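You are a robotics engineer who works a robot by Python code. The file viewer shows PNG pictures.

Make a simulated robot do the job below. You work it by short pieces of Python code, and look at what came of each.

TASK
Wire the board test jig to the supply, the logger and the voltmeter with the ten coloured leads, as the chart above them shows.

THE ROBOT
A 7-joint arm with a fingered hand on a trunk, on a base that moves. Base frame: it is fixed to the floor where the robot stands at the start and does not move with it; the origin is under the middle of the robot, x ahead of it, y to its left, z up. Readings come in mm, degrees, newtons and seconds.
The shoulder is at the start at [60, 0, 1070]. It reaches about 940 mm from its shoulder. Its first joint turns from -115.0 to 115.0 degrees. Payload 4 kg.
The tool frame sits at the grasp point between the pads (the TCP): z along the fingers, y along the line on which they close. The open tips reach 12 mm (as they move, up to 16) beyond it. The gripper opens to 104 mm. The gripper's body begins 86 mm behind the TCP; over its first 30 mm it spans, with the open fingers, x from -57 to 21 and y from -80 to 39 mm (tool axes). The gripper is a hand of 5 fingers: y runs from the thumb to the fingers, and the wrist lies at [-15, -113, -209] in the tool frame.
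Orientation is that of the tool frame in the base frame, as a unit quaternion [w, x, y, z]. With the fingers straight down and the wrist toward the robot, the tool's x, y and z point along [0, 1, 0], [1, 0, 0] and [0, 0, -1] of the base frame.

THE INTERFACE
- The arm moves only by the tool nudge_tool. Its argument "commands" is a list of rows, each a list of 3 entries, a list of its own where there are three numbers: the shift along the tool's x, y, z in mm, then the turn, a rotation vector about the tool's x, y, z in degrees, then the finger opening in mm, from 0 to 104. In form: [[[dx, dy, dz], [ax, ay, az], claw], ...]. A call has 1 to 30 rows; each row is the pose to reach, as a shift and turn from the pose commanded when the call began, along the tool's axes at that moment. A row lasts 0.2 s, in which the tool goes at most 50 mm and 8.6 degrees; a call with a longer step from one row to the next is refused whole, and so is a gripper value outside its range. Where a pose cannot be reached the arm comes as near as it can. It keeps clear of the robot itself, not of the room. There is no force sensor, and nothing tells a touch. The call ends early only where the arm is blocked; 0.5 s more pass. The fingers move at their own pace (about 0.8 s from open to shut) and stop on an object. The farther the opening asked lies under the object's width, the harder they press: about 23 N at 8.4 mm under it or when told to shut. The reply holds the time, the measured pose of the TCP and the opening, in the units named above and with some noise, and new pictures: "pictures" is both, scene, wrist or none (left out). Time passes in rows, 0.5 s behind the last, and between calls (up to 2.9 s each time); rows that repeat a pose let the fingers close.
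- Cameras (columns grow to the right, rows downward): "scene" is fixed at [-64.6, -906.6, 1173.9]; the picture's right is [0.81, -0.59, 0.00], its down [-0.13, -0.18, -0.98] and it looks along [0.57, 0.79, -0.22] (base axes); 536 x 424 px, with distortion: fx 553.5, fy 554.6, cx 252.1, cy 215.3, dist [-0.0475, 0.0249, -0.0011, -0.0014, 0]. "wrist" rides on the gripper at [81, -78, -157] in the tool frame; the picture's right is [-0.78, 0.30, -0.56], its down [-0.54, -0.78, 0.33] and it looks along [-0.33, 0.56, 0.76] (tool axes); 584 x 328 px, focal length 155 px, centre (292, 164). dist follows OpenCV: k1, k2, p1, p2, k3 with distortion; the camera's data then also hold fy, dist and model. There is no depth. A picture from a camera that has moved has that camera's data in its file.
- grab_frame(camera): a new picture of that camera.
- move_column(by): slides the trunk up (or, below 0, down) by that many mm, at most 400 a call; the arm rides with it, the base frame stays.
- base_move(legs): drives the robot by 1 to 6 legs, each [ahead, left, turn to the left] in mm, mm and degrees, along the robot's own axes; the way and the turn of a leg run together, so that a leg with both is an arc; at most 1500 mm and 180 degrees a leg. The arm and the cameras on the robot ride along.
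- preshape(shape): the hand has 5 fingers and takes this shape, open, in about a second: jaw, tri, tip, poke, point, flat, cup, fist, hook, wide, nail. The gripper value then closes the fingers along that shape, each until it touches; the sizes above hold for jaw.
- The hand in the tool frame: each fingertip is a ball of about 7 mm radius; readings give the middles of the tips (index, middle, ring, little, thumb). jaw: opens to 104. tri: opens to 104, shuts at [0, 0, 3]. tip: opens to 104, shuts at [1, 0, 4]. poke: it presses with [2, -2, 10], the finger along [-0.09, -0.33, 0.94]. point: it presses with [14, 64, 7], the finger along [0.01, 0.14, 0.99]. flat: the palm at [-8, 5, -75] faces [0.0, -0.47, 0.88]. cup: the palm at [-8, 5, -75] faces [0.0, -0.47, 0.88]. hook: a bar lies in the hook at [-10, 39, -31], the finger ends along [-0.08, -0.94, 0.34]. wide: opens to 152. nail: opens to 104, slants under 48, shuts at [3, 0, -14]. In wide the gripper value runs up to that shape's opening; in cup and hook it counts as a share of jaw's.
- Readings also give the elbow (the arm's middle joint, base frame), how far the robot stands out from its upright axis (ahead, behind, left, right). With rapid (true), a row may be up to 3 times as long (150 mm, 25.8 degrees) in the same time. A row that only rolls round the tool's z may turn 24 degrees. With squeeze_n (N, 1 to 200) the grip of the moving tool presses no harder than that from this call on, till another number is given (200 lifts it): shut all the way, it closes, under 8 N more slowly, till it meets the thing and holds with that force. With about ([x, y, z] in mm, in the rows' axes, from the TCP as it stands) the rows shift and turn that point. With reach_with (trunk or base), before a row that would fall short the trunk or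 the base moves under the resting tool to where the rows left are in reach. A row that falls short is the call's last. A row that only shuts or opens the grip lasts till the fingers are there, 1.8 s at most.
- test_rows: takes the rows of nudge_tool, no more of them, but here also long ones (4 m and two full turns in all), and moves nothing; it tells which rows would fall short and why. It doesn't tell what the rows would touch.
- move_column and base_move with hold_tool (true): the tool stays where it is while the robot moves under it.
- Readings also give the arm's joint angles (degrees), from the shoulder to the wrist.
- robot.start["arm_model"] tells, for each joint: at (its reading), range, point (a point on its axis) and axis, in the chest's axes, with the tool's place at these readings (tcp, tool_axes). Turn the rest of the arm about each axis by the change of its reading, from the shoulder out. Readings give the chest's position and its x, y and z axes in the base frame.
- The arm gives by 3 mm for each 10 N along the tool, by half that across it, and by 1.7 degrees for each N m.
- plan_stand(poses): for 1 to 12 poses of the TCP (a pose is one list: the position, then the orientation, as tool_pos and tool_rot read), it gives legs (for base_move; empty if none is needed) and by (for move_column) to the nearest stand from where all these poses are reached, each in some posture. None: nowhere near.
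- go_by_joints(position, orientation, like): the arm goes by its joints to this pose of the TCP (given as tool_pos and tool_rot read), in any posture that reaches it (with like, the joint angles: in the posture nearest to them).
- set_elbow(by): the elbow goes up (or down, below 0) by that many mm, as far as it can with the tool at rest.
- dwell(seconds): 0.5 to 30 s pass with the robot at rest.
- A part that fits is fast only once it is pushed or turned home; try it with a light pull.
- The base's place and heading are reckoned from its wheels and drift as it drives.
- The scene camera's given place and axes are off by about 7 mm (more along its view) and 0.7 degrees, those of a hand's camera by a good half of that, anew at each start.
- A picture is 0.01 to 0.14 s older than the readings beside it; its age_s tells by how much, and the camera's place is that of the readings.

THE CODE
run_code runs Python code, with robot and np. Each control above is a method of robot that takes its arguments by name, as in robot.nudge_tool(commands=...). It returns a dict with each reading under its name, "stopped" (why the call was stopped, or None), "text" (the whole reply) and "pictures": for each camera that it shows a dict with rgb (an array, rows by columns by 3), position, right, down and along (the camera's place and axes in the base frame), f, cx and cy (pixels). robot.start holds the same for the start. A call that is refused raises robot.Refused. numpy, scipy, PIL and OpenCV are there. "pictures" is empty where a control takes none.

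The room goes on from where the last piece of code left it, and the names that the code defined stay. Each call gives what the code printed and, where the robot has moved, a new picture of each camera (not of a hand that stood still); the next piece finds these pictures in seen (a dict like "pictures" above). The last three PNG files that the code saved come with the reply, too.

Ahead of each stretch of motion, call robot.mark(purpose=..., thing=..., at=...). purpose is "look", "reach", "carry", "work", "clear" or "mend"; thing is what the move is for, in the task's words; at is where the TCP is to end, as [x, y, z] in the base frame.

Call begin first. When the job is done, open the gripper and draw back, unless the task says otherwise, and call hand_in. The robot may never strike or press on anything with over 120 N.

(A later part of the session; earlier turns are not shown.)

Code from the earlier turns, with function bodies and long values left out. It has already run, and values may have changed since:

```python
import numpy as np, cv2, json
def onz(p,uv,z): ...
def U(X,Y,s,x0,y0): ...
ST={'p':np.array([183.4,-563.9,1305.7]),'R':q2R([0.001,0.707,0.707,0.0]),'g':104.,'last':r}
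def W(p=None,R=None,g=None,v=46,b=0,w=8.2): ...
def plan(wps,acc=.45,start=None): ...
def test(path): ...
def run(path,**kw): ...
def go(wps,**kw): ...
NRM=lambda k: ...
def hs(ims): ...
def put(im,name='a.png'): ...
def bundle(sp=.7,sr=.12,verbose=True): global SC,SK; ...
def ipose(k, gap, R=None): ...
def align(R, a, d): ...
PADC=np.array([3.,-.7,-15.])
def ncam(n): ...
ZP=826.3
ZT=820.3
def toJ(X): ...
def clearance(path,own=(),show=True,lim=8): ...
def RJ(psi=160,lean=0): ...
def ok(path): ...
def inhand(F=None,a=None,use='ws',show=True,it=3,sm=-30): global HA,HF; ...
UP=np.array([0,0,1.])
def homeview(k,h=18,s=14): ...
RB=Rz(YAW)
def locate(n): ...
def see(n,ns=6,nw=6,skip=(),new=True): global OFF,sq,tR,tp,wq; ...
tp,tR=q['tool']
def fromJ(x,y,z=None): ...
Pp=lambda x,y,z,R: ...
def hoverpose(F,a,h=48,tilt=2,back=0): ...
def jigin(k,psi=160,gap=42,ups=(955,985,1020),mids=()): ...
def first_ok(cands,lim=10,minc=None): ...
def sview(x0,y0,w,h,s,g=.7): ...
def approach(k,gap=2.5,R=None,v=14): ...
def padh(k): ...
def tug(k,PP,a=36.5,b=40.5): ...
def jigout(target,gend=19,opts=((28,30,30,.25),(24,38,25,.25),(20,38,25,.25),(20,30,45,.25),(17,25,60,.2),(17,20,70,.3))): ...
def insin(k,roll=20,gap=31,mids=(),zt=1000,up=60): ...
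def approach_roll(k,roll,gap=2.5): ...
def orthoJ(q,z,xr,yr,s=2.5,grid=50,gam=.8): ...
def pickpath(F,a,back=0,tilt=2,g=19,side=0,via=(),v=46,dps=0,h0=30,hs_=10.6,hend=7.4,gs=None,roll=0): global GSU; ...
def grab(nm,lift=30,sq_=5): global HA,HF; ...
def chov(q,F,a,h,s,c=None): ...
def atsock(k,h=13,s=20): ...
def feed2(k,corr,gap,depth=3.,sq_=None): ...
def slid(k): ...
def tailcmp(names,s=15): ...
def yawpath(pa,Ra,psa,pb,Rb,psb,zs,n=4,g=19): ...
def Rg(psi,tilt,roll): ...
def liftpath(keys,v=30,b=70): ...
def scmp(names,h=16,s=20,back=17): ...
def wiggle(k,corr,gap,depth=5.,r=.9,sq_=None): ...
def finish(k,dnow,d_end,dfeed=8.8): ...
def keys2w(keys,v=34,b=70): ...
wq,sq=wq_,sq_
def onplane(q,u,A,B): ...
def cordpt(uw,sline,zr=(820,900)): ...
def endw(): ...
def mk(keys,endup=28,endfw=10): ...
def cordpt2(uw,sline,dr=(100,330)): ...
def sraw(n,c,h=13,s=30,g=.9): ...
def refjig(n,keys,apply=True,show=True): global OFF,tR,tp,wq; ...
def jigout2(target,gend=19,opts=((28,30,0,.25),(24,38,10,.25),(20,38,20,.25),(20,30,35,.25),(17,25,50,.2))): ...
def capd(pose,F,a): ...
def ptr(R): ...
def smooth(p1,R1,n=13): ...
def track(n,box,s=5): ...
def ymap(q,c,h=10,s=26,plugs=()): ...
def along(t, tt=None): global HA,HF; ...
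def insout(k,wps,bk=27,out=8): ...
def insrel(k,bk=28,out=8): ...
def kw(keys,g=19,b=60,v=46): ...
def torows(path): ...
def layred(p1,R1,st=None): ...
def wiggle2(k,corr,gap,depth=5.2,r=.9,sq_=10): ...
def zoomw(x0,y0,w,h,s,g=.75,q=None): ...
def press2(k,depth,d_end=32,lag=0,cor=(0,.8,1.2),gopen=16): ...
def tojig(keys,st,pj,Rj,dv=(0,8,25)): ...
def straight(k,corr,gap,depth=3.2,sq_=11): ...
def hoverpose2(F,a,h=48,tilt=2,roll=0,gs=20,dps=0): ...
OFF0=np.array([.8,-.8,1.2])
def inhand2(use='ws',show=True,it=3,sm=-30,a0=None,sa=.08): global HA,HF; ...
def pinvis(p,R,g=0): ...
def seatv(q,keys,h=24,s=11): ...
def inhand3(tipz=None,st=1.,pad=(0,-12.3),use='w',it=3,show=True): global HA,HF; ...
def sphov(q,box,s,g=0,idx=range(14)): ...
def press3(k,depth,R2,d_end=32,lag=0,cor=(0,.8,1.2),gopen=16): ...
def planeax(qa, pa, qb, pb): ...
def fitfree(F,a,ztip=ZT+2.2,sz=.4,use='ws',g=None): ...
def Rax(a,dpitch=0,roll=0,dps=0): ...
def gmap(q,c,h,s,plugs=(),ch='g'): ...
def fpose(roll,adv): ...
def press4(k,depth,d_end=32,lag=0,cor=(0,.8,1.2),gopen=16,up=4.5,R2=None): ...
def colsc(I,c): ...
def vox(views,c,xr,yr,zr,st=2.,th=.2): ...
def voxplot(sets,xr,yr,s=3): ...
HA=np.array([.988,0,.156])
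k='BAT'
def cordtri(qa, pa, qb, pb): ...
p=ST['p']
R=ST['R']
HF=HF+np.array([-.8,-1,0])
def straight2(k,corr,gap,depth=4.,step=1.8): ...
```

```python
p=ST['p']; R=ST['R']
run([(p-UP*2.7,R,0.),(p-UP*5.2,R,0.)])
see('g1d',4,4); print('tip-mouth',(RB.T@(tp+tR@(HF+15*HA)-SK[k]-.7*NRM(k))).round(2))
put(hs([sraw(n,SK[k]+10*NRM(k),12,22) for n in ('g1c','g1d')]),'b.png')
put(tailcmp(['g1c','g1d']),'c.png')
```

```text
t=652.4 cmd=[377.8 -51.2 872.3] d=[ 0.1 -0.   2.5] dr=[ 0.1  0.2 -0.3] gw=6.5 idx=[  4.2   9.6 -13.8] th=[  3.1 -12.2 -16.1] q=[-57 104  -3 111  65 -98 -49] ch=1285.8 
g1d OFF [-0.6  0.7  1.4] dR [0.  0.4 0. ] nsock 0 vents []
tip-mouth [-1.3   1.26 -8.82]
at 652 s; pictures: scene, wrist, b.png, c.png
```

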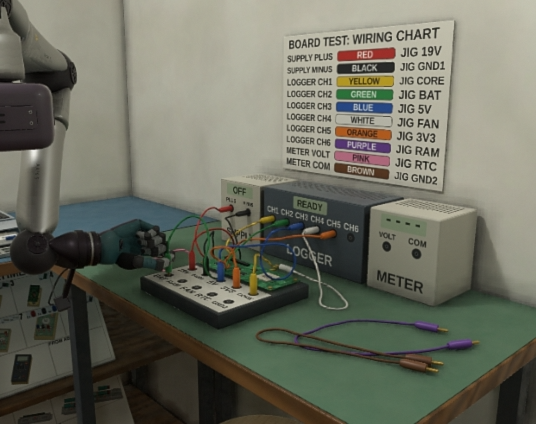

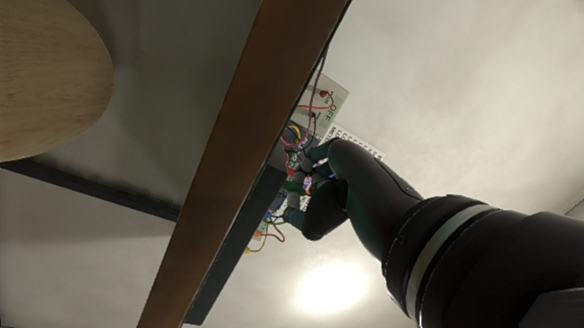

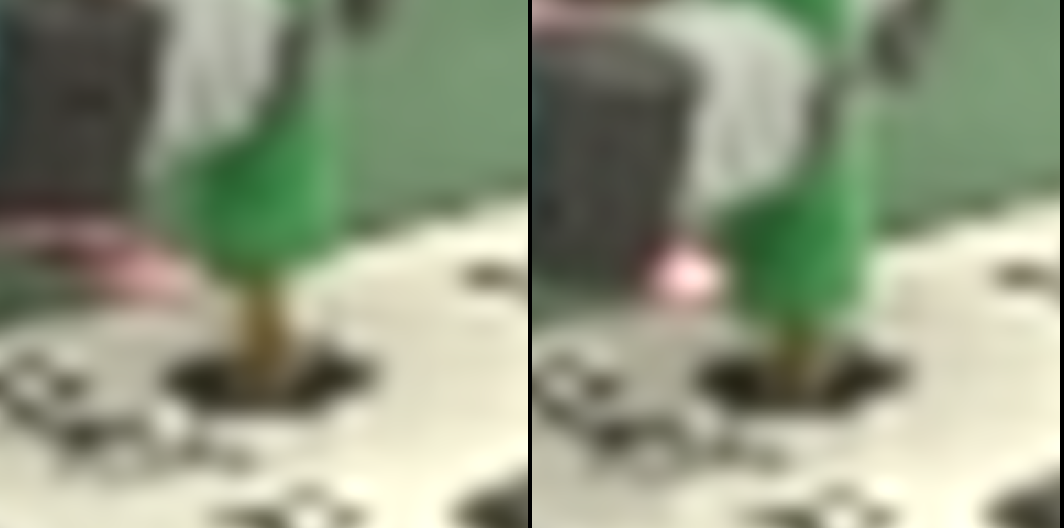

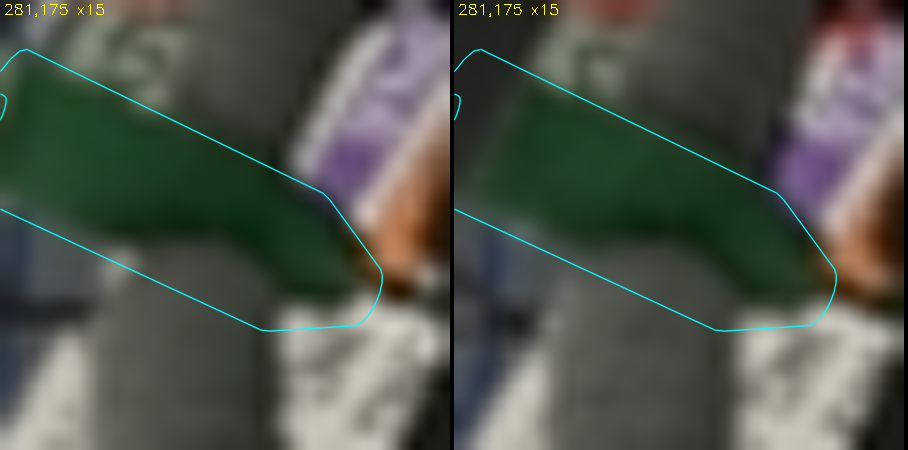

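```python
PP=press2(k,9.0,30.5,lag=.5,cor=(.4,-.3,0))
see('g1p',6,3)
put(hs([homeview(k),sraw('g1p',SK[k]+12*NRM(k),14,18)]),'a.png')
```

```text
t=656.6 cmd=[379.3 -51.8 877.2] d=[ 1.2 -0.2  5.1] dr=[ 0.1  0.4 -0.4] gw=0.0 idx=[  5.    1.4 -15.8] th=[ -0.1  -4.9 -15.8] q=[-57 103  -3 113  64 -98 -48] ch=1285.7 
padh 35.0 [ 1.1 -0.5 35.7]
g1p OFF [-0.1  0.4  5. ] dR [ 0.1  0.3 -0. ] nsock 0 vents []
at 657 s; pictures: scene, wrist, a.png
```

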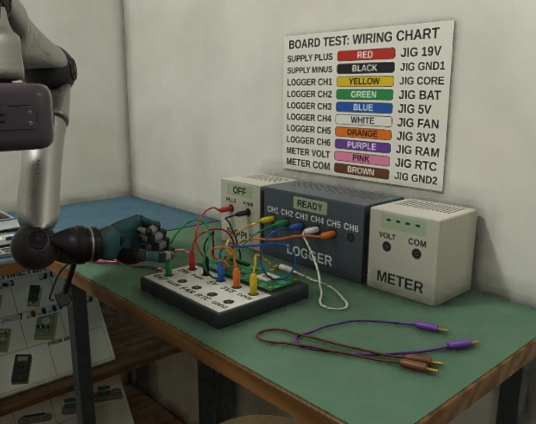

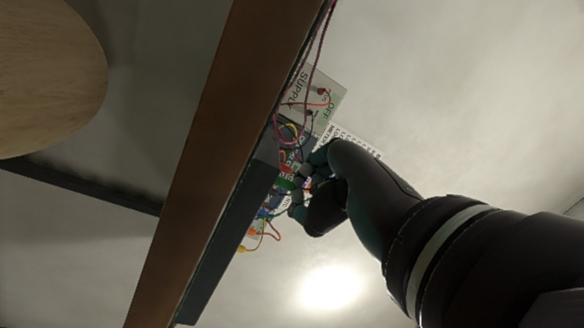

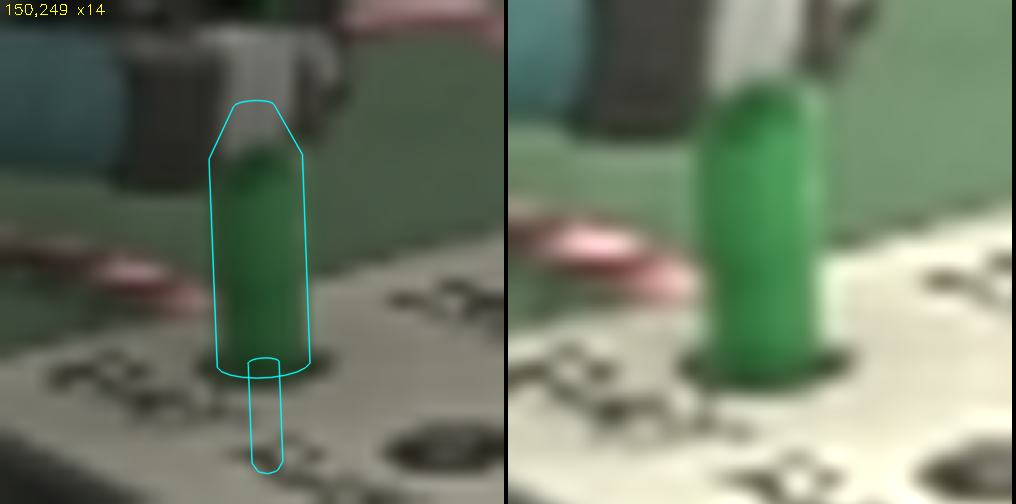

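```python
tug(k,PP,36.5,40.5)
p0=ST['p']; R=ST['R']; p1=p0-R[:,2]*24+UP*4; p2=p1+UP*30
path=[(p0,R,20.)]+plan([W(p1,R,20,v=22,b=8),W(p2,R,20,v=22)],start=dict(p=p0,R=R,g=20.)); ok(path)
robot.mark(purpose='clear',thing='green plug in BAT',at=[float(v) for v in p2])
run(path,squeeze_n=200)
see('g1r',6,3)
put(hs([homeview(k),sview(120,190,150,120,5)]),'a.png')
put(hs([orthoJ(ncam('g2h'),ZT+2,(-100,230),(-440,-100),2.6),orthoJ(sq,ZT+2,(-100,230),(-440,-100),2.6)]),'b.png')
```

```text
t=658.5 cmd=[379.  -51.6 887.2] d=[1.8 1.5 1.4] dr=[-0.1  0.3 -0.2] gw=0.0 idx=[  3.9   2.3 -12.5] th=[ -0.4  -6.8 -14.6] q=[-58 102  -3 114  65 -98 -48] ch=1286.2 
pads after pull 41.2
t=662.2 cmd=[361.8 -35.2 924.9] d=[2.5 1.1 2.5] dr=[ 0.1  0.4 -0.4] gw=20.5 idx=[  2.2  18.  -14.1] th=[  2.3 -17.9 -15. ] q=[-85  98 -12 120  82 -75 -42] ch=1283.8 
g1r OFF [1.1 1.  1.3] dR [ 0.1  0.3 -0.1] nsock 1 vents []
at 662 s; pictures: scene, wrist, a.png, b.png
```

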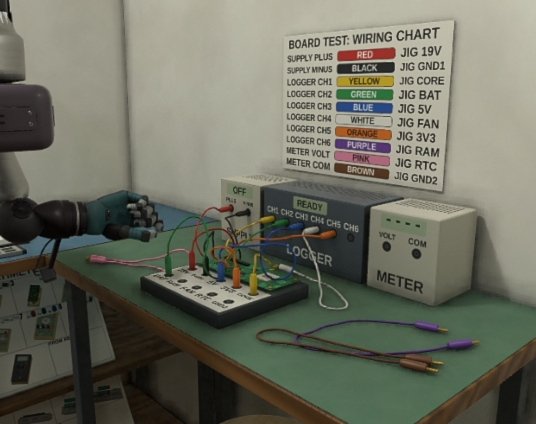

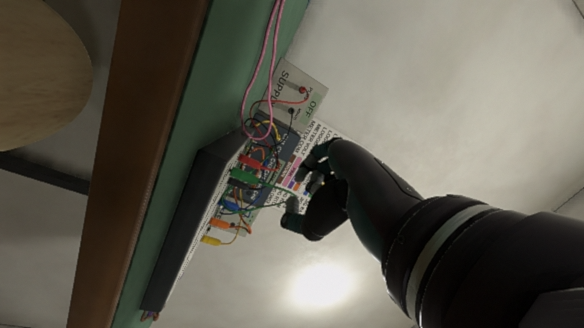

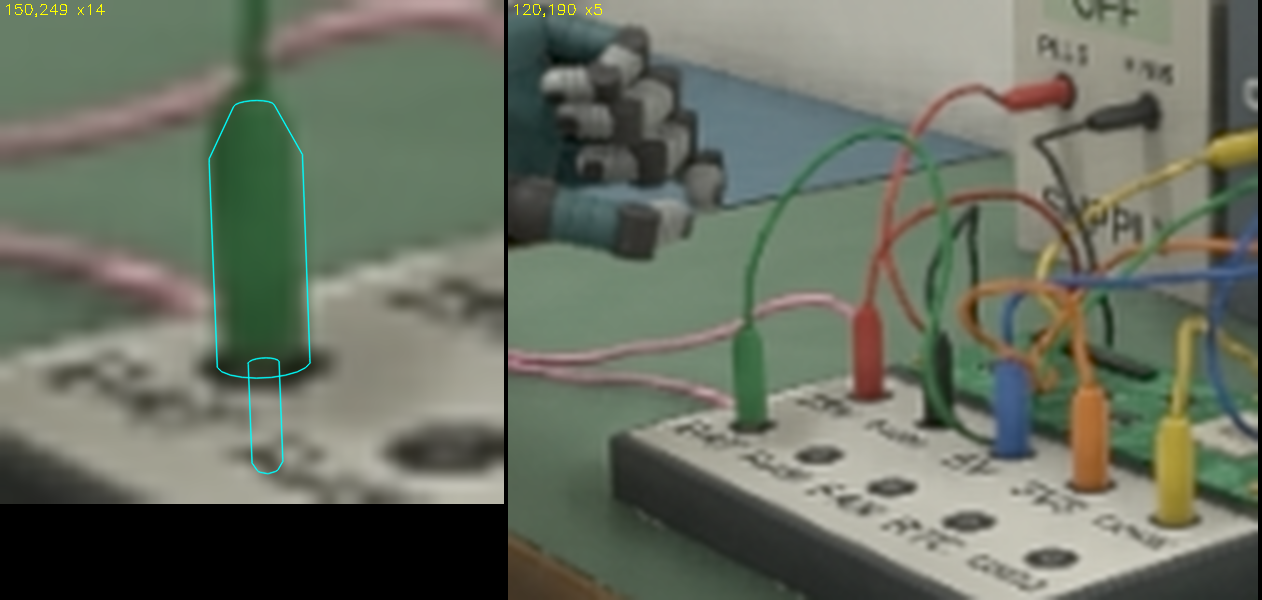

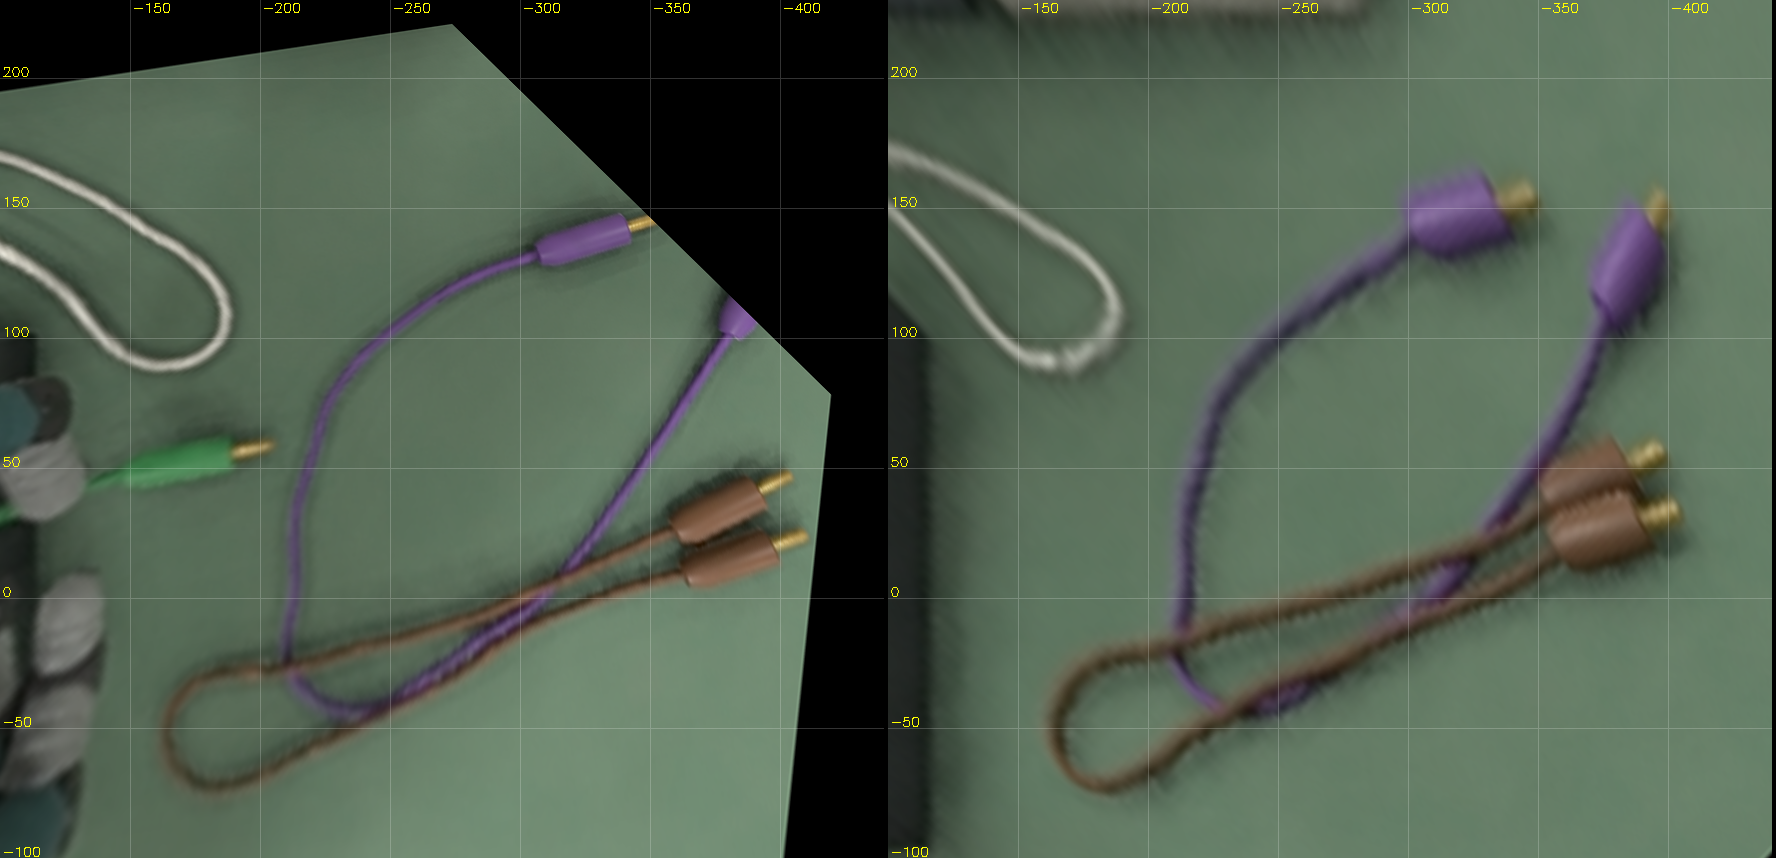

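```python
put(hs([sview(270,215,90,105,8),zoomw(225,200,130,128,6,q=ncam('g2h'))]),'a.png')
put(hs([zoomw(260,95,90,100,8,q=ncam('g2r')),zoomw(295,45,90,100,8,q=ncam('g1h'))]),'b.png')
```

```text
at 662 s; pictures: a.png, b.png
```

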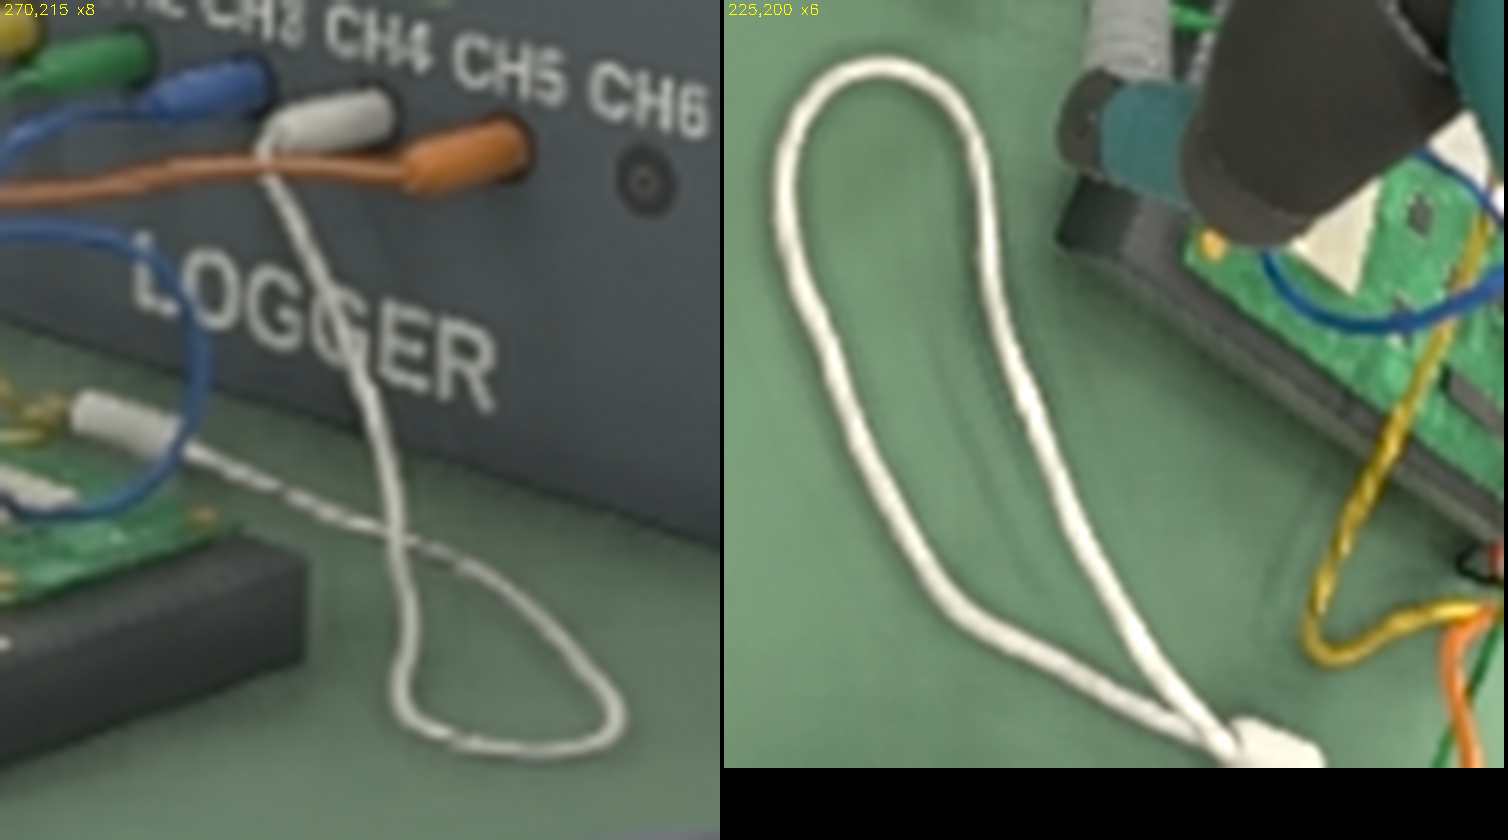

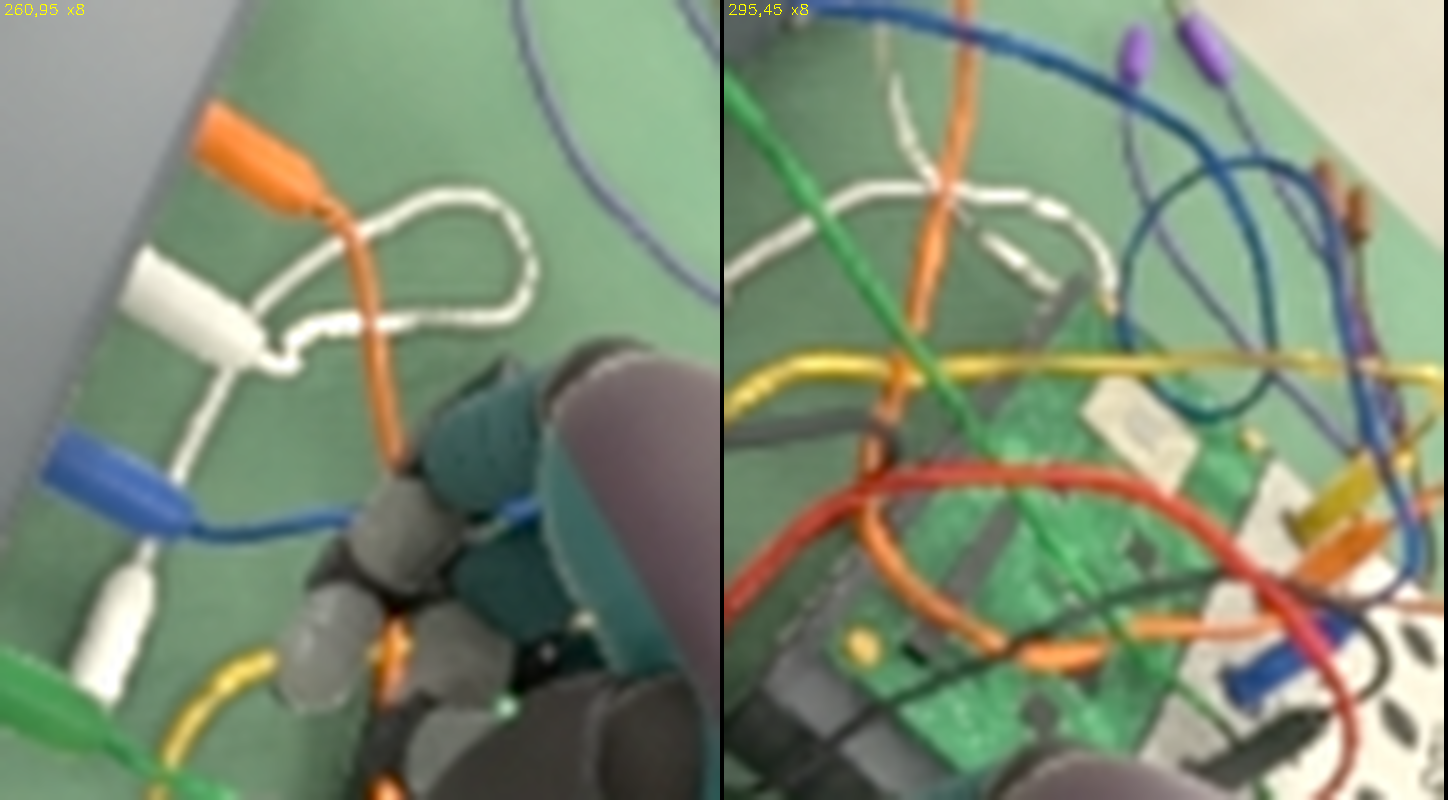

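```python
q2=ncam('g2h')
pb=[U(x-724,y,6,225,200) for x,y in [(885,68),(945,90),(980,160),(990,260),(1020,380),(1070,510),(1130,630),(1190,710),(1235,755)]]
pa=[U(x,y,8,270,215) for x,y in [(270,180),(295,230),(330,295),(365,385),(388,470),(400,560),(410,630),(400,695),(450,742),(540,750)]]
WC=cordtri(sq,pa,q2,pb); print(WC)
q3=ncam('g2r'); pb=[U(x,y,8,260,95) for x,y in [(262,350),(288,368),(305,330),(350,320),(430,318),(500,315),(530,270)]]
print(cordtri(sq,pa,q3,pb))
print([toJ(onz(sq,U(x,y,8,270,215),ZT+1.7)).round().tolist() for x,y in [(200,455),(300,500),(390,535),(480,575),(560,640),(615,715)]])
Fw=onz(sq,U(78,412,8,270,215),ZP); print(toJ(Fw))
```

```text
[([163, -59, 44], np.float64(30.6)), ([165, -60, 37], np.float64(20.7)), ([167, -63, 29], np.float64(7.9)), ([165, -73, 15], np.float64(0.2)), ([153, -91, 1], np.float64(0.0)), ([136, -110, -11], np.float64(0.1)), ([117, -130, -17], np.float64(0.0)), ([97, -146, -22], np.float64(0.1)), ([90, -166, -24], np.float64(0.1)), ([95, -182, -21], np.float64(5.0))]
[([180, -28, 52], np.float64(0.0)), ([177, -39, 42], np.float64(0.0)), ([173, -54, 31], np.float64(0.0)), ([168, -70, 13], np.float64(0.3)), ([158, -87, -1], np.float64(0.0)), ([164, -86, -24], np.float64(0.0)), ([157, -95, -37], np.float64(0.0)), ([98, -145, -22], np.float64(0.2)), ([93, -164, -26], np.float64(0.0)), ([151, -132, -55], np.float64(6.1))]
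[[183.0, -2.0, -24.0], [177.0, -42.0, -24.0], [175.0, -73.0, -24.0], [170.0, -105.0, -24.0], [151.0, -144.0, -24.0], [126.0, -180.0, -24.0]]
[175.48  32.75 -19.75]
at 662 s; pictures: none, as the robot has not moved
```

```python
OFF=OFF0.copy()
def K(x,y,h,o,g=0.): R=Rg(*o); return (Pp(x,y,ZT+h,R),R,g)
pre=[K(-60,110,190,(115,-72,0),20.),K(10,50,220,(80,-35,0),22.),K(120,-70,160,(57,3,0),26.),K(150,-95,11,(55,5,0),26.),K(75,-320,60,(72,10,0)),K(0,-280,45,(65,5,0)),K(105,-208,8,(71,5,-2),19.),K(100,-205,90,(80,0,0))]
print(test(pre)[:300]); clearance(pre,lim=12)
HF=np.array([25,-1,-9.7]); HA=np.array([.988,0,.156])
for psi in (165,180,195):
    R=align(RJ(psi),HA,UP*-1); end=[(ipose('FAN',g_,R)-OFF0,R,0.) for g_ in (70,34,-10)]
    for nm,mid in (('a',[K(80,-150,200,(115,-15,0)),K(30,-70,250,(150,-45,0)),K(-20,-20,200,(psi-10,-70,0))]),('b',[K(80,-220,160,(120,0,0)),K(50,-160,220,(165,-15,0)),K(0,-70,230,(psi,-50,0))]),('c',[K(80,-220,160,(130,0,0)),K(50,-200,200,(185,-5,0)),K(0,-100,220,(210,-45,0))])):
        print(psi,nm,test(pre+mid+end)[:230].replace('\n',' | '))
```

```text
would fall short: row 1, 2, 3, 4, 5, 6, 7, 8 (row 1: the arm would meet the robot's body; short by 82.0 mm and 22.0 degrees; another posture of the arm reaches the last pose; with reach_with the robot looks for a place from which the rows are in reach)
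fingertips at the last pose, as now bent (base 
8 rows; near: {'bench': (-2.5, 6, (1, -35, -13)), 'jig': (3.2, 3, (1, -41, -31)), 'board': (7.1, 3, (1, -41, -31))}
165 a would fall short: row 1, 2, 3, 4, 5, 6, 7, 8, 9, 10, 11, 12, 13, 14 (row 1: the arm would meet the robot's body; short by 82.0 mm and 22.0 degrees; another posture of the arm reaches the last pose; with reach_with the robot looks 
165 b would fall short: row 1, 2, 3, 4, 5, 6, 7, 8, 9, 10, 11, 12, 13, 14 (row 1: the arm would meet the robot's body; short by 82.0 mm and 22.0 degrees; another posture of the arm reaches the last pose; with reach_with the robot looks 
165 c would fall short: row 1, 2, 3, 4, 5, 6, 7, 8, 9, 10, 11, 12, 13, 14 (row 1: the arm would meet the robot's body; short by 82.0 mm and 22.0 degrees; another posture of the arm reaches the last pose; with reach_with the robot looks 
180 a would fall short: row 1, 2, 3, 4, 5, 6, 7, 8, 9, 10, 11, 12, 13, 14 (row 1: the arm would meet the robot's body; short by 82.0 mm and 22.0 degrees; another posture of the arm reaches the last pose; with reach_with the robot looks 
180 b would fall short: row 1, 2, 3, 4, 5, 6, 7, 8, 9, 10, 11, 12, 13, 14 (row 1: the arm would meet the robot's body; short by 82.0 mm and 22.0 degrees; another posture of the arm reaches the last pose; with reach_with the robot looks 
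180 c would fall short: row 1, 2, 3, 4, 5, 6, 7, 8, 9, 10, 11, 12, 13, 14 (row 1: the arm would meet the robot's body; short by 82.0 mm and 22.0 degrees; another posture of the arm reaches the last pose; with reach_with the robot looks 
195 a would fall short: row 1, 2, 3, 4, 5, 6, 7, 8, 9, 10, 11, 12, 13, 14 (row 1: the arm would meet the robot's body; short by 82.0 mm and 22.0 degrees; another posture of the arm reaches the last pose; with reach_with the robot looks 
195 b would fall short: row 1, 2, 3, 4, 5, 6, 7, 8, 9, 10, 11, 12, 13, 14 (row 1: the arm would meet the robot's body; short by 82.0 mm and 22.0 degrees; another posture of the arm reaches the last pose; with reach_with the robot looks 
195 c would fall short: row 1, 2, 3, 4, 5, 6, 7, 8, 9, 10, 11, 12, 13, 14 (row 1: the arm would meet the robot's body; short by 82.0 mm and 22.0 degrees; another posture of the arm reaches the last pose; with reach_with the robot looks
at 662 s; pictures: scene, wrist
```

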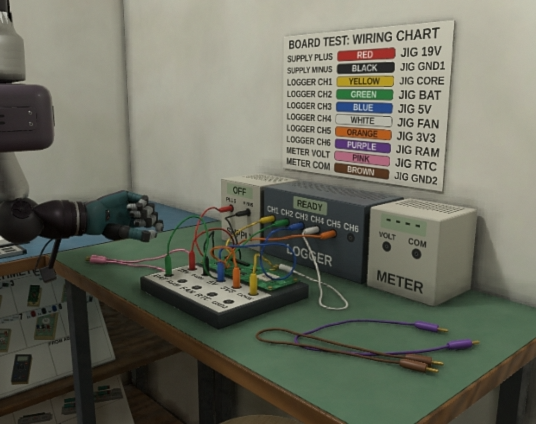

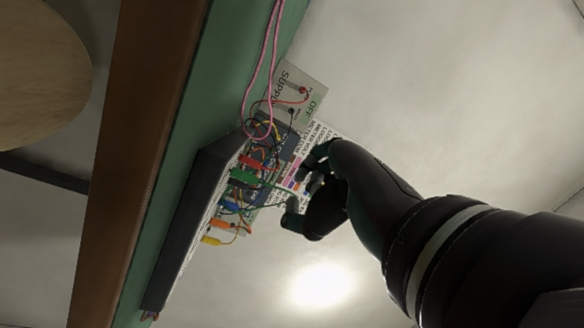

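```python
print(toJ(ST['p']+OFF+ST['R']@PADC).round(),ptr(ST['R']))
for first in ([K(-55,160,112,(115,-72,0),20.),K(-10,165,185,(78,-48,0),20.)],[K(-60,150,108,(112,-75,0),20.),K(0,140,190,(72,-42,0),20.)],[K(-55,175,110,(110,-72,0),20.),K(0,185,170,(75,-45,0),20.)]):
    pre=first+[K(80,40,200,(60,-12,0),24.),K(135,-80,150,(57,3,0),26.),K(150,-95,11,(55,5,0),26.),K(75,-320,60,(72,10,0)),K(0,-280,45,(65,5,0)),K(105,-208,8,(71,5,-2),19.),K(100,-205,90,(80,0,0))]
    t=test(pre); print(t[:200])
    if t.startswith('every'): break
for psi in (165,180,195):
    R=align(RJ(psi),HA,UP*-1); end=[(ipose('FAN',g_,R)-OFF0,R,0.) for g_ in (70,34,-10)]
    for nm,mid in (('a',[K(80,-150,200,(115,-15,0)),K(30,-70,250,(150,-45,0)),K(-20,-20,200,(psi-10,-70,0))]),('b',[K(80,-220,160,(120,0,0)),K(50,-160,220,(165,-15,0)),K(0,-70,230,(psi,-50,0))]),('c',[K(80,-220,160,(130,0,0)),K(50,-200,200,(185,-5,0)),K(0,-100,220,(210,-45,0))])):
        print(psi,nm,test(pre+mid+end)[:230].replace('\n',' | '))
```

```text
[-67. 103.  79.] (113, -80, 23)
every row is in reach
fingertips at the last pose, as now bent (base frame): [[566.0, -320.0, 909.0], [543.0, -325.0, 942.0], [537.0, -342.0, 951.0], [534.0, -352.0, 957.0], [531.0, -313.0, 910.0]]
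165 a would fall short: row 12, 13, 14, 15 (row 12: the arm would meet the robot's body; short by 3.0 mm and 1.0 degrees; another posture of the arm reaches the last pose; with reach_with the robot looks for a place from which the rows 
165 b every row is in reach | fingertips at the last pose, as now bent (base frame): [[381.0, -107.0, 876.0], [346.0, -120.0, 891.0], [339.0, -122.0, 909.0], [335.0, -122.0, 921.0], [371.0, -142.0, 876.0]]
165 c every row is in reach | fingertips at the last pose, as now bent (base frame): [[381.0, -107.0, 876.0], [346.0, -120.0, 891.0], [339.0, -122.0, 909.0], [335.0, -122.0, 921.0], [371.0, -142.0, 876.0]]
180 a every row is in reach | fingertips at the last pose, as now bent (base frame): [[376.0, -107.0, 876.0], [345.0, -129.0, 891.0], [339.0, -132.0, 909.0], [335.0, -133.0, 921.0], [375.0, -143.0, 876.0]]
180 b every row is in reach | fingertips at the last pose, as now bent (base frame): [[376.0, -107.0, 876.0], [345.0, -129.0, 891.0], [339.0, -132.0, 909.0], [335.0, -133.0, 921.0], [375.0, -143.0, 876.0]]
180 c every row is in reach | fingertips at the last pose, as now bent (base frame): [[376.0, -107.0, 876.0], [345.0, -129.0, 891.0], [339.0, -132.0, 909.0], [335.0, -133.0, 921.0], [375.0, -143.0, 876.0]]
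195 a every row is in reach | fingertips at the last pose, as now bent (base frame): [[371.0, -108.0, 876.0], [347.0, -137.0, 891.0], [342.0, -141.0, 909.0], [338.0, -144.0, 921.0], [380.0, -143.0, 876.0]]
195 b every row is in reach | fingertips at the last pose, as now bent (base frame): [[371.0, -108.0, 876.0], [347.0, -137.0, 891.0], [342.0, -141.0, 909.0], [338.0, -144.0, 921.0], [380.0, -143.0, 876.0]]
195 c every row is in reach | fingertips at the last pose, as now bent (base frame): [[371.0, -108.0, 876.0], [347.0, -137.0, 891.0], [342.0, -141.0, 909.0], [338.0, -144.0, 921.0], [380.0, -143.0, 876.0]]
at 662 s; pictures: scene, wrist
```

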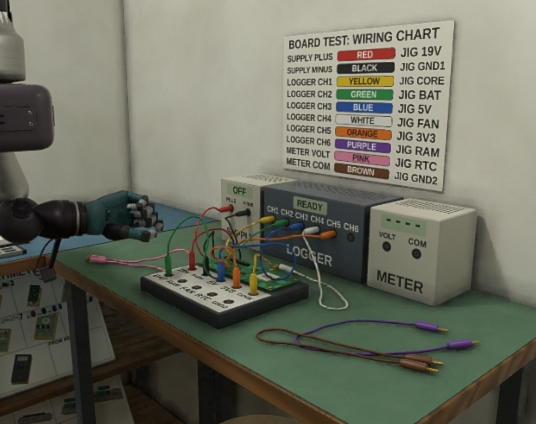

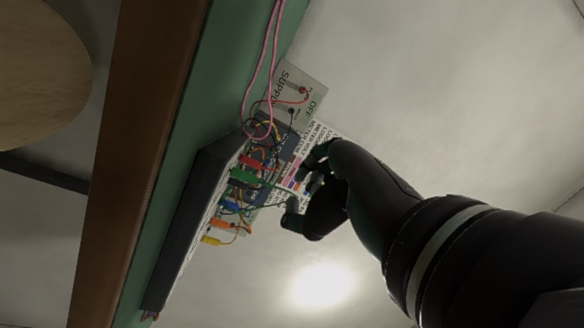

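```python
_cs=colsc
def colsc(I,c):
    R_,G_,B_=I[...,0],I[...,1],I[...,2]; m=I.sum(-1)+30
    if c=='blue': return (B_-G_)/m*8-.12-np.maximum(R_-G_,0)/m*20
    if c=='orange': return np.minimum((R_-G_)/m*6,(G_-B_)/m*10)-.1
    if c=='yellow': return np.minimum((G_-B_)/m*6-.6,(R_-G_)/m*30+.2)
    return _cs(I,c)
xr,yr=(-70,225),(-160,130)
V3=[sq,ncam('g1h'),ncam('g1g')]
vb=vox(V3,'blue',xr,yr,(0,110),th=.05); vo=vox(V3,'orange',xr,yr,(0,110),th=.05); vy=vox(V3,'yellow',xr,yr,(-10,110),th=.0)
put(voxplot([(vb,(80,120,255)),(vo,(255,140,40)),(vy,(220,220,40))],xr,yr,3.4),'a.png')
```

```text
at 662 s; pictures: a.png
```

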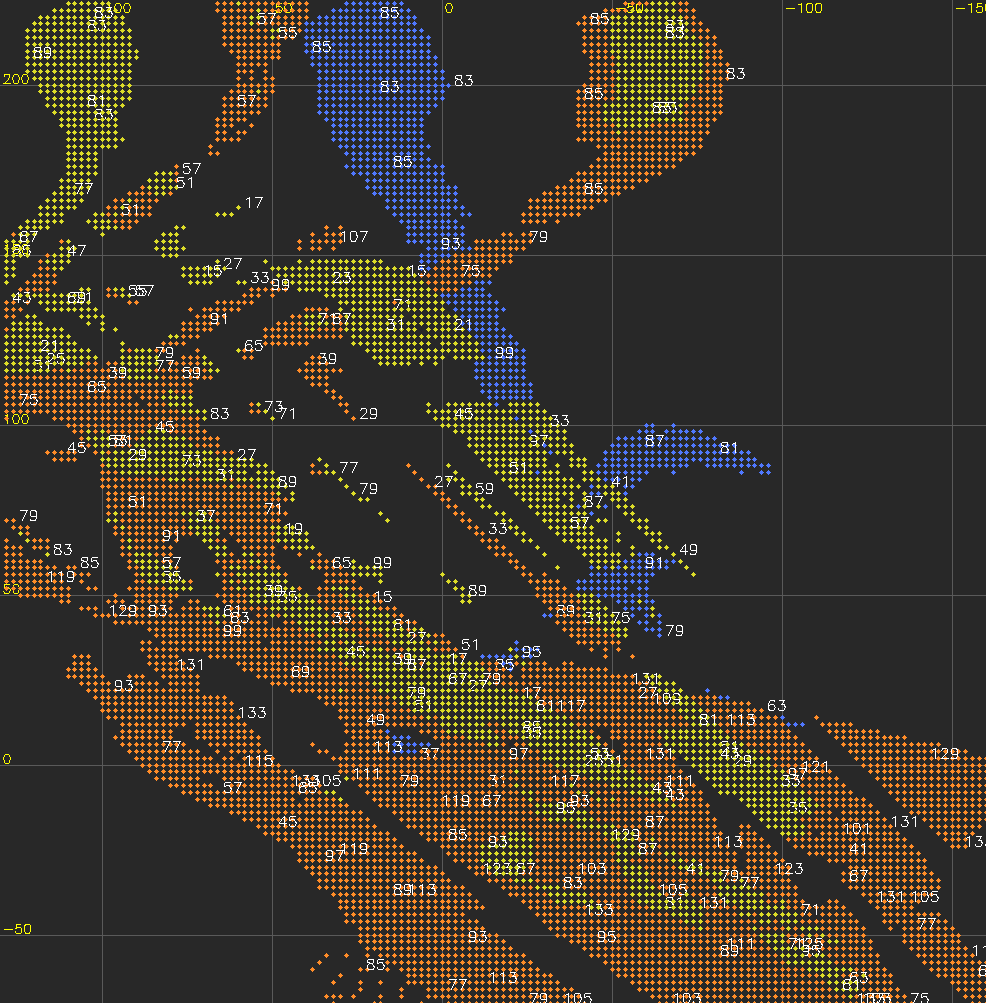

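```python
def KW(x,y,h,o,g,b=60,v=46): R=Rg(*o); return W(Pp(x,y,ZT+h,R),R,g,b=b,v=v)
path=plan([KW(-55,160,112,(115,-72,0),20,b=30,v=30),KW(-10,160,188,(78,-48,0),20),KW(80,35,200,(58,-12,-2),24),KW(143,-98,140,(52,4,-7),26,b=40,v=40),KW(147,-98,62,(50,5,-7),26,b=0,v=20)])
ok(path); clearance(path,lim=12)
robot.mark(purpose='reach',thing='white lead (cord)',at=[float(v) for v in Pp(150,-95,ZT+11,Rg(50,5,-7))])
run(path)
see('w_h',6,6)
put(hs([sview(255,200,105,120,7),zoomw(220,110,130,140,6)]),'a.png')
```

```text
22 rows; near: {}
t=667.0 cmd=[ 581.8 -204.   865.9] d=[ 2.  -0.3  0.5] dr=[ 0.3  0.5 -0.1] gw=26.2 idx=[  2.2  21.5 -14.2] th=[  1.9 -20.9 -14.8] q=[-21  78 -40  93 124  19 -62] ch=1285.6 
w_h OFF [ 1.5 -0.2  1. ] dR [0.1 0.2 0.1] nsock 0 vents [(1, 800, -32, 1.3), (2, 800, -101, 7.7)]
at 667 s; pictures: scene, wrist, a.png
```

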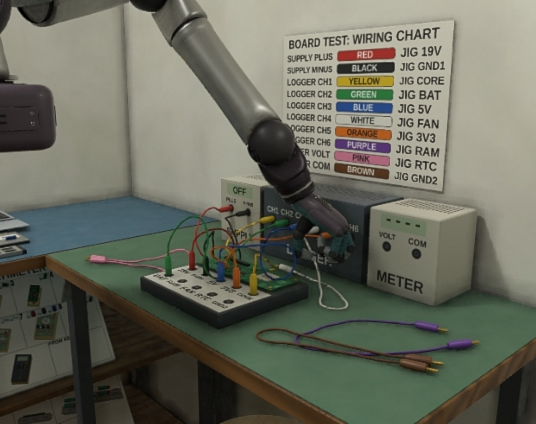

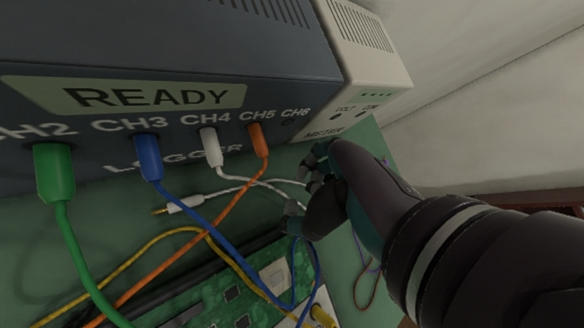

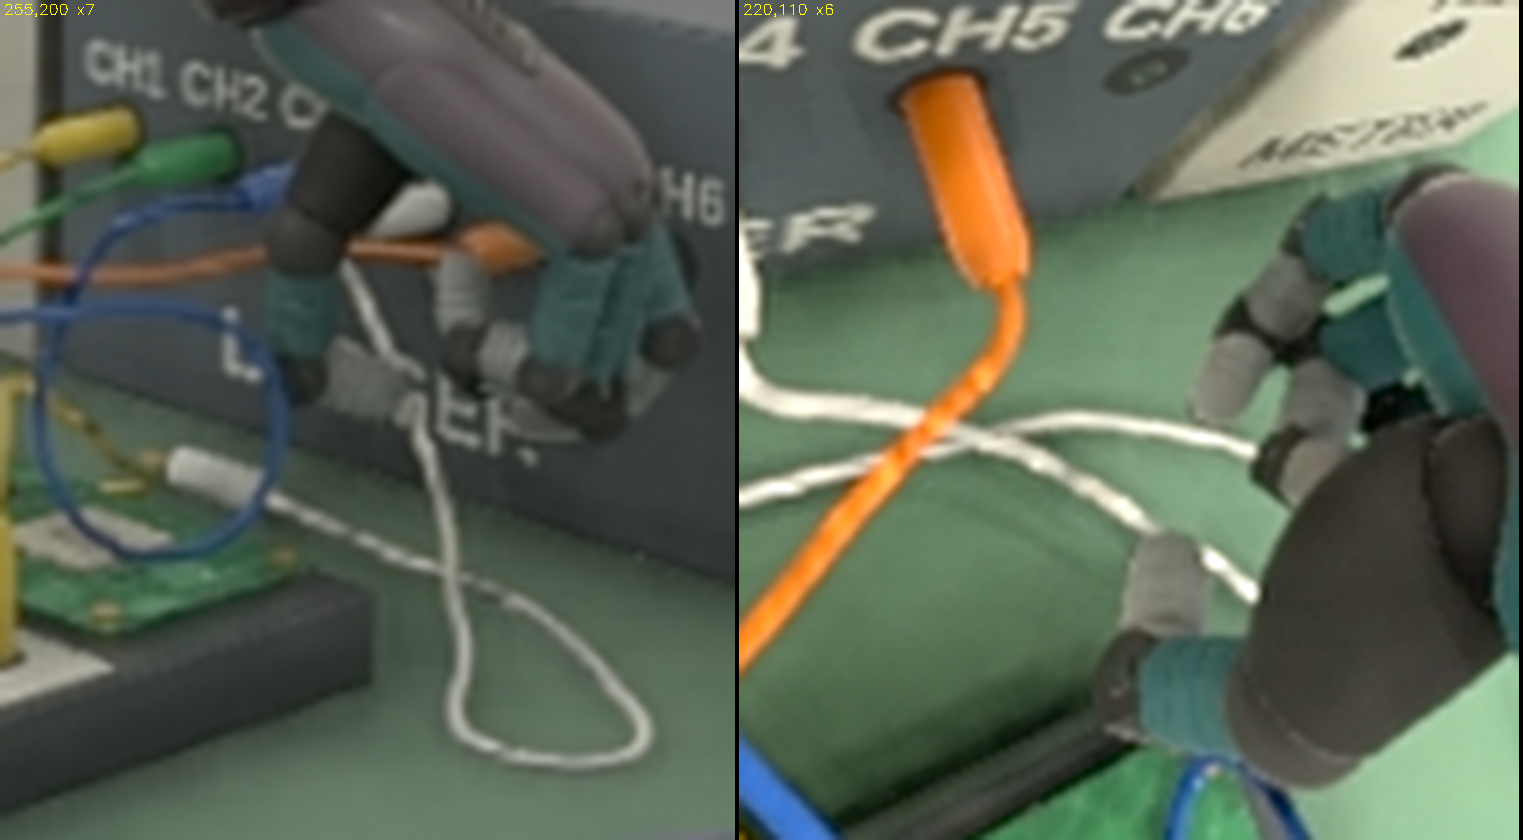

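```python
pb=[U(x-739,y,6,220,110) for x,y in [(750,385),(810,405),(900,415),(980,440),(1060,472),(1140,520),(1220,565),(1258,595)]]
pa=[U(x,y,7,255,200) for x,y in [(385,345),(425,440),(440,500),(450,560),(460,620)]]
WC=cordtri(sq,pa,wq,pb); print(WC)
Rw=Rg(50,5,-7); pw_=Pp(150,-95,ZT+11,Rw)
for c,_ in WC: print((Rw.T@(SK['5V']+RB@np.array(c,float)-pw_-OFF)).round(1))
clearance([(pw_,Rw,26.)],lim=12)
```

```text
[([131, -89, 51], np.float64(0.0)), ([158, -79, 18], np.float64(0.3)), ([158, -84, 3], np.float64(0.1)), ([145, -100, -6], np.float64(0.0)), ([128, -119, -13], np.float64(0.0))]
[ -0.7 -26.2 -78.7]
[ 22.7 -10.3 -45.2]
[ 17.9  -5.  -31.1]
[ -3.3  -1.7 -24.3]
[-29.2   0.6 -19.8]
1 rows; near: {'bench': (0.5, 0, (3, 20, -14)), 'jig': (7.6, 0, (1, -41, -31)), 'board': (10.6, 0, (1, -41, -31))}
at 667 s; pictures: none, as the robot has not moved
```

```python
pw_=pw_+Rw[:,1]*-1.5+UP*1
robot.mark(purpose='reach',thing='white lead (cord)',at=[float(v) for v in pw_])
run(plan([W(pw_,Rw,26,v=14)]))
run([(pw_,Rw,0.)],squeeze_n=9)
robot.mark(purpose='carry',thing='white lead, drawn out of the gap',at=[float(v) for v in Pp(75,-315,ZT+60,Rw)])
go([KW(143,-125,58,(56,8,-5),0,b=0,v=14)])
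see('w_l',4,4)
put(hs([sview(255,200,105,120,7),zoomw(220,110,130,140,6)]),'a.png')
```

```text
t=668.5 cmd=[ 582.7 -200.4  816.3] d=[ 1.  -1.8  1.6] dr=[ 0.1  0.2 -0.2] gw=26.4 idx=[  2.7  20.6 -14.2] th=[  1.9 -20.9 -14.8] q=[-22  87 -40  88 131  20 -63] ch=1285.7 
t=670.5 cmd=[ 582.7 -200.4  816.3] d=[ 0.7 -1.1 -0.6] dr=[ 0.2  0.3 -0.2] gw=0.2 idx=[  4.3   3.2 -12.5] th=[  2.8  -6.5 -12.4] q=[-22  87 -40  88 131  20 -63] ch=1285.6 
t=672.9 cmd=[ 580.8 -231.7  862. ] d=[ 0.1 -1.5  0.7] dr=[ 0.1  0.3 -0.2] gw=0.2 idx=[  4.3   3.1 -13.5] th=[  0.6  -6.  -14.5] q=[-20  84 -46  94 134  33 -72] ch=1287.7 
w_l OFF [ 0.8 -0.2  1.2] dR [-0.   0.3 -0. ] nsock 3 vents [(1, 800, -32, 1.7), (2, 800, -101, 7.7)]
at 676 s; pictures: scene, wrist, a.png
```

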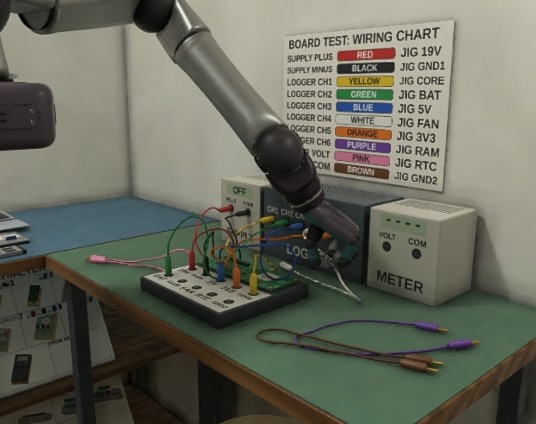

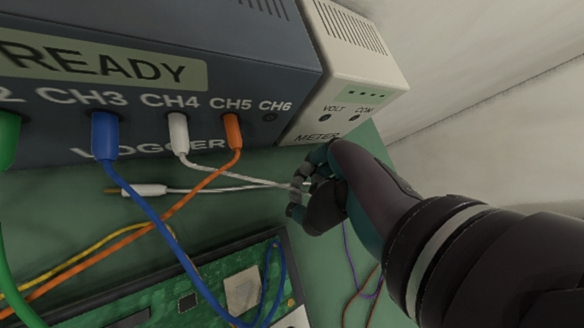

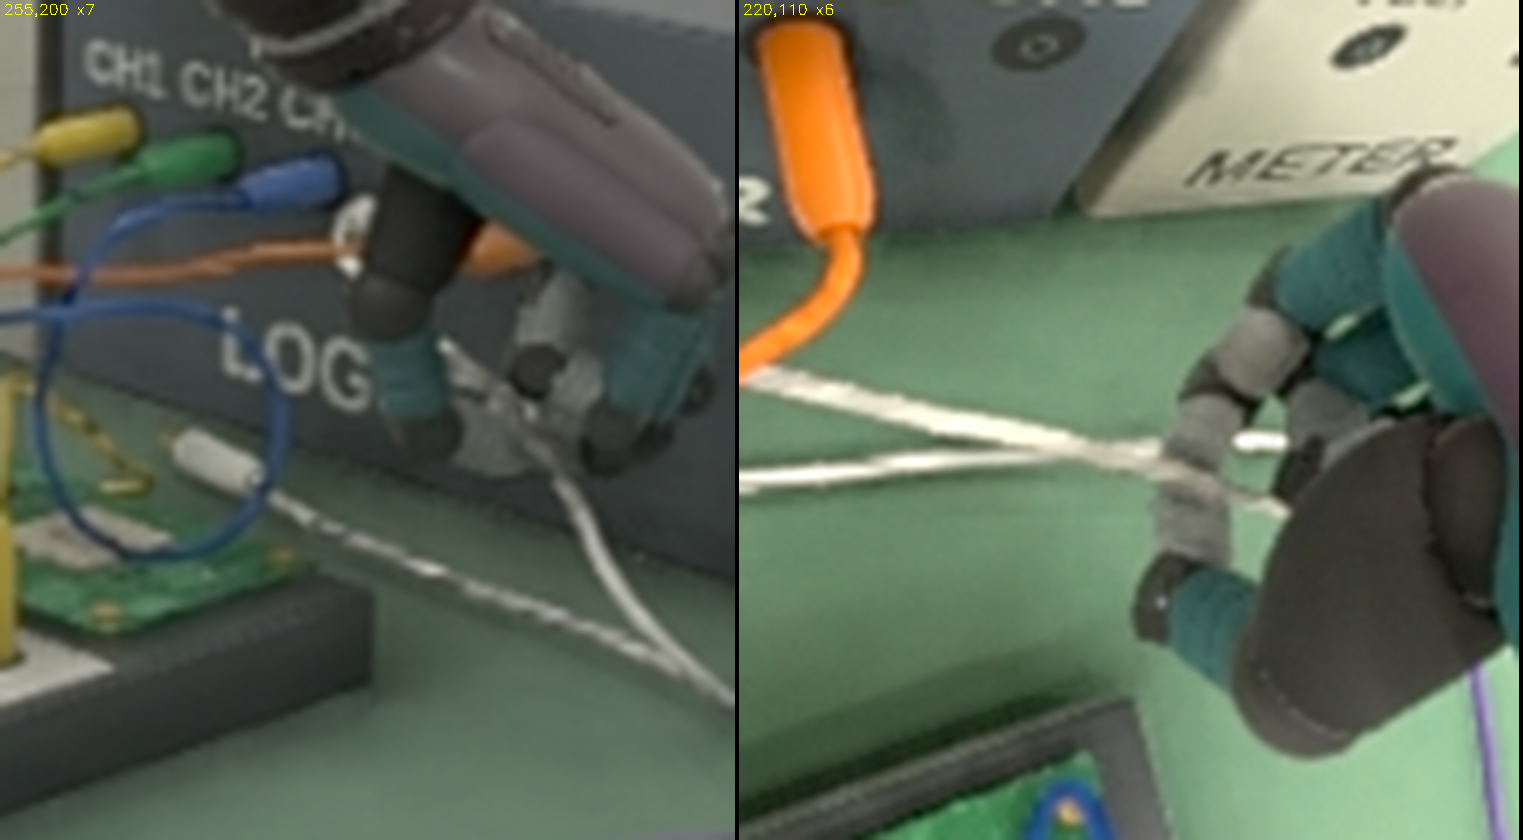

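```python
path=plan([KW(128,-200,70,(68,14,-3),0,b=30,v=20),KW(85,-300,68,(72,14,0),0,b=0,v=18)]); ok(path); clearance(path,lim=12)
run(path)
see('w_d',4,4)
put(hs([sview(280,220,150,150,5),zoomw(160,90,200,190,4)]),'a.png')
put(orthoJ(wq,ZT+3,(-60,230),(-340,0),2.6),'b.png')
```

```text
11 rows; near: {}
t=681.7 cmd=[ 543.4 -410.8  871.8] d=[-0.5 -1.2  0. ] dr=[-0.1  0.6 -0.1] gw=0.2 idx=[  4.3   3.1 -13.5] th=[  0.6  -6.  -14.5] q=[  8  93 -55  81 132  62 -90] ch=1290.1 
w_d OFF [1.5 0.  0.9] dR [-0.   0.5  0.1] nsock 3 vents [(2, 677, -105, 8.1)]
at 685 s; pictures: scene, wrist, a.png, b.png
```

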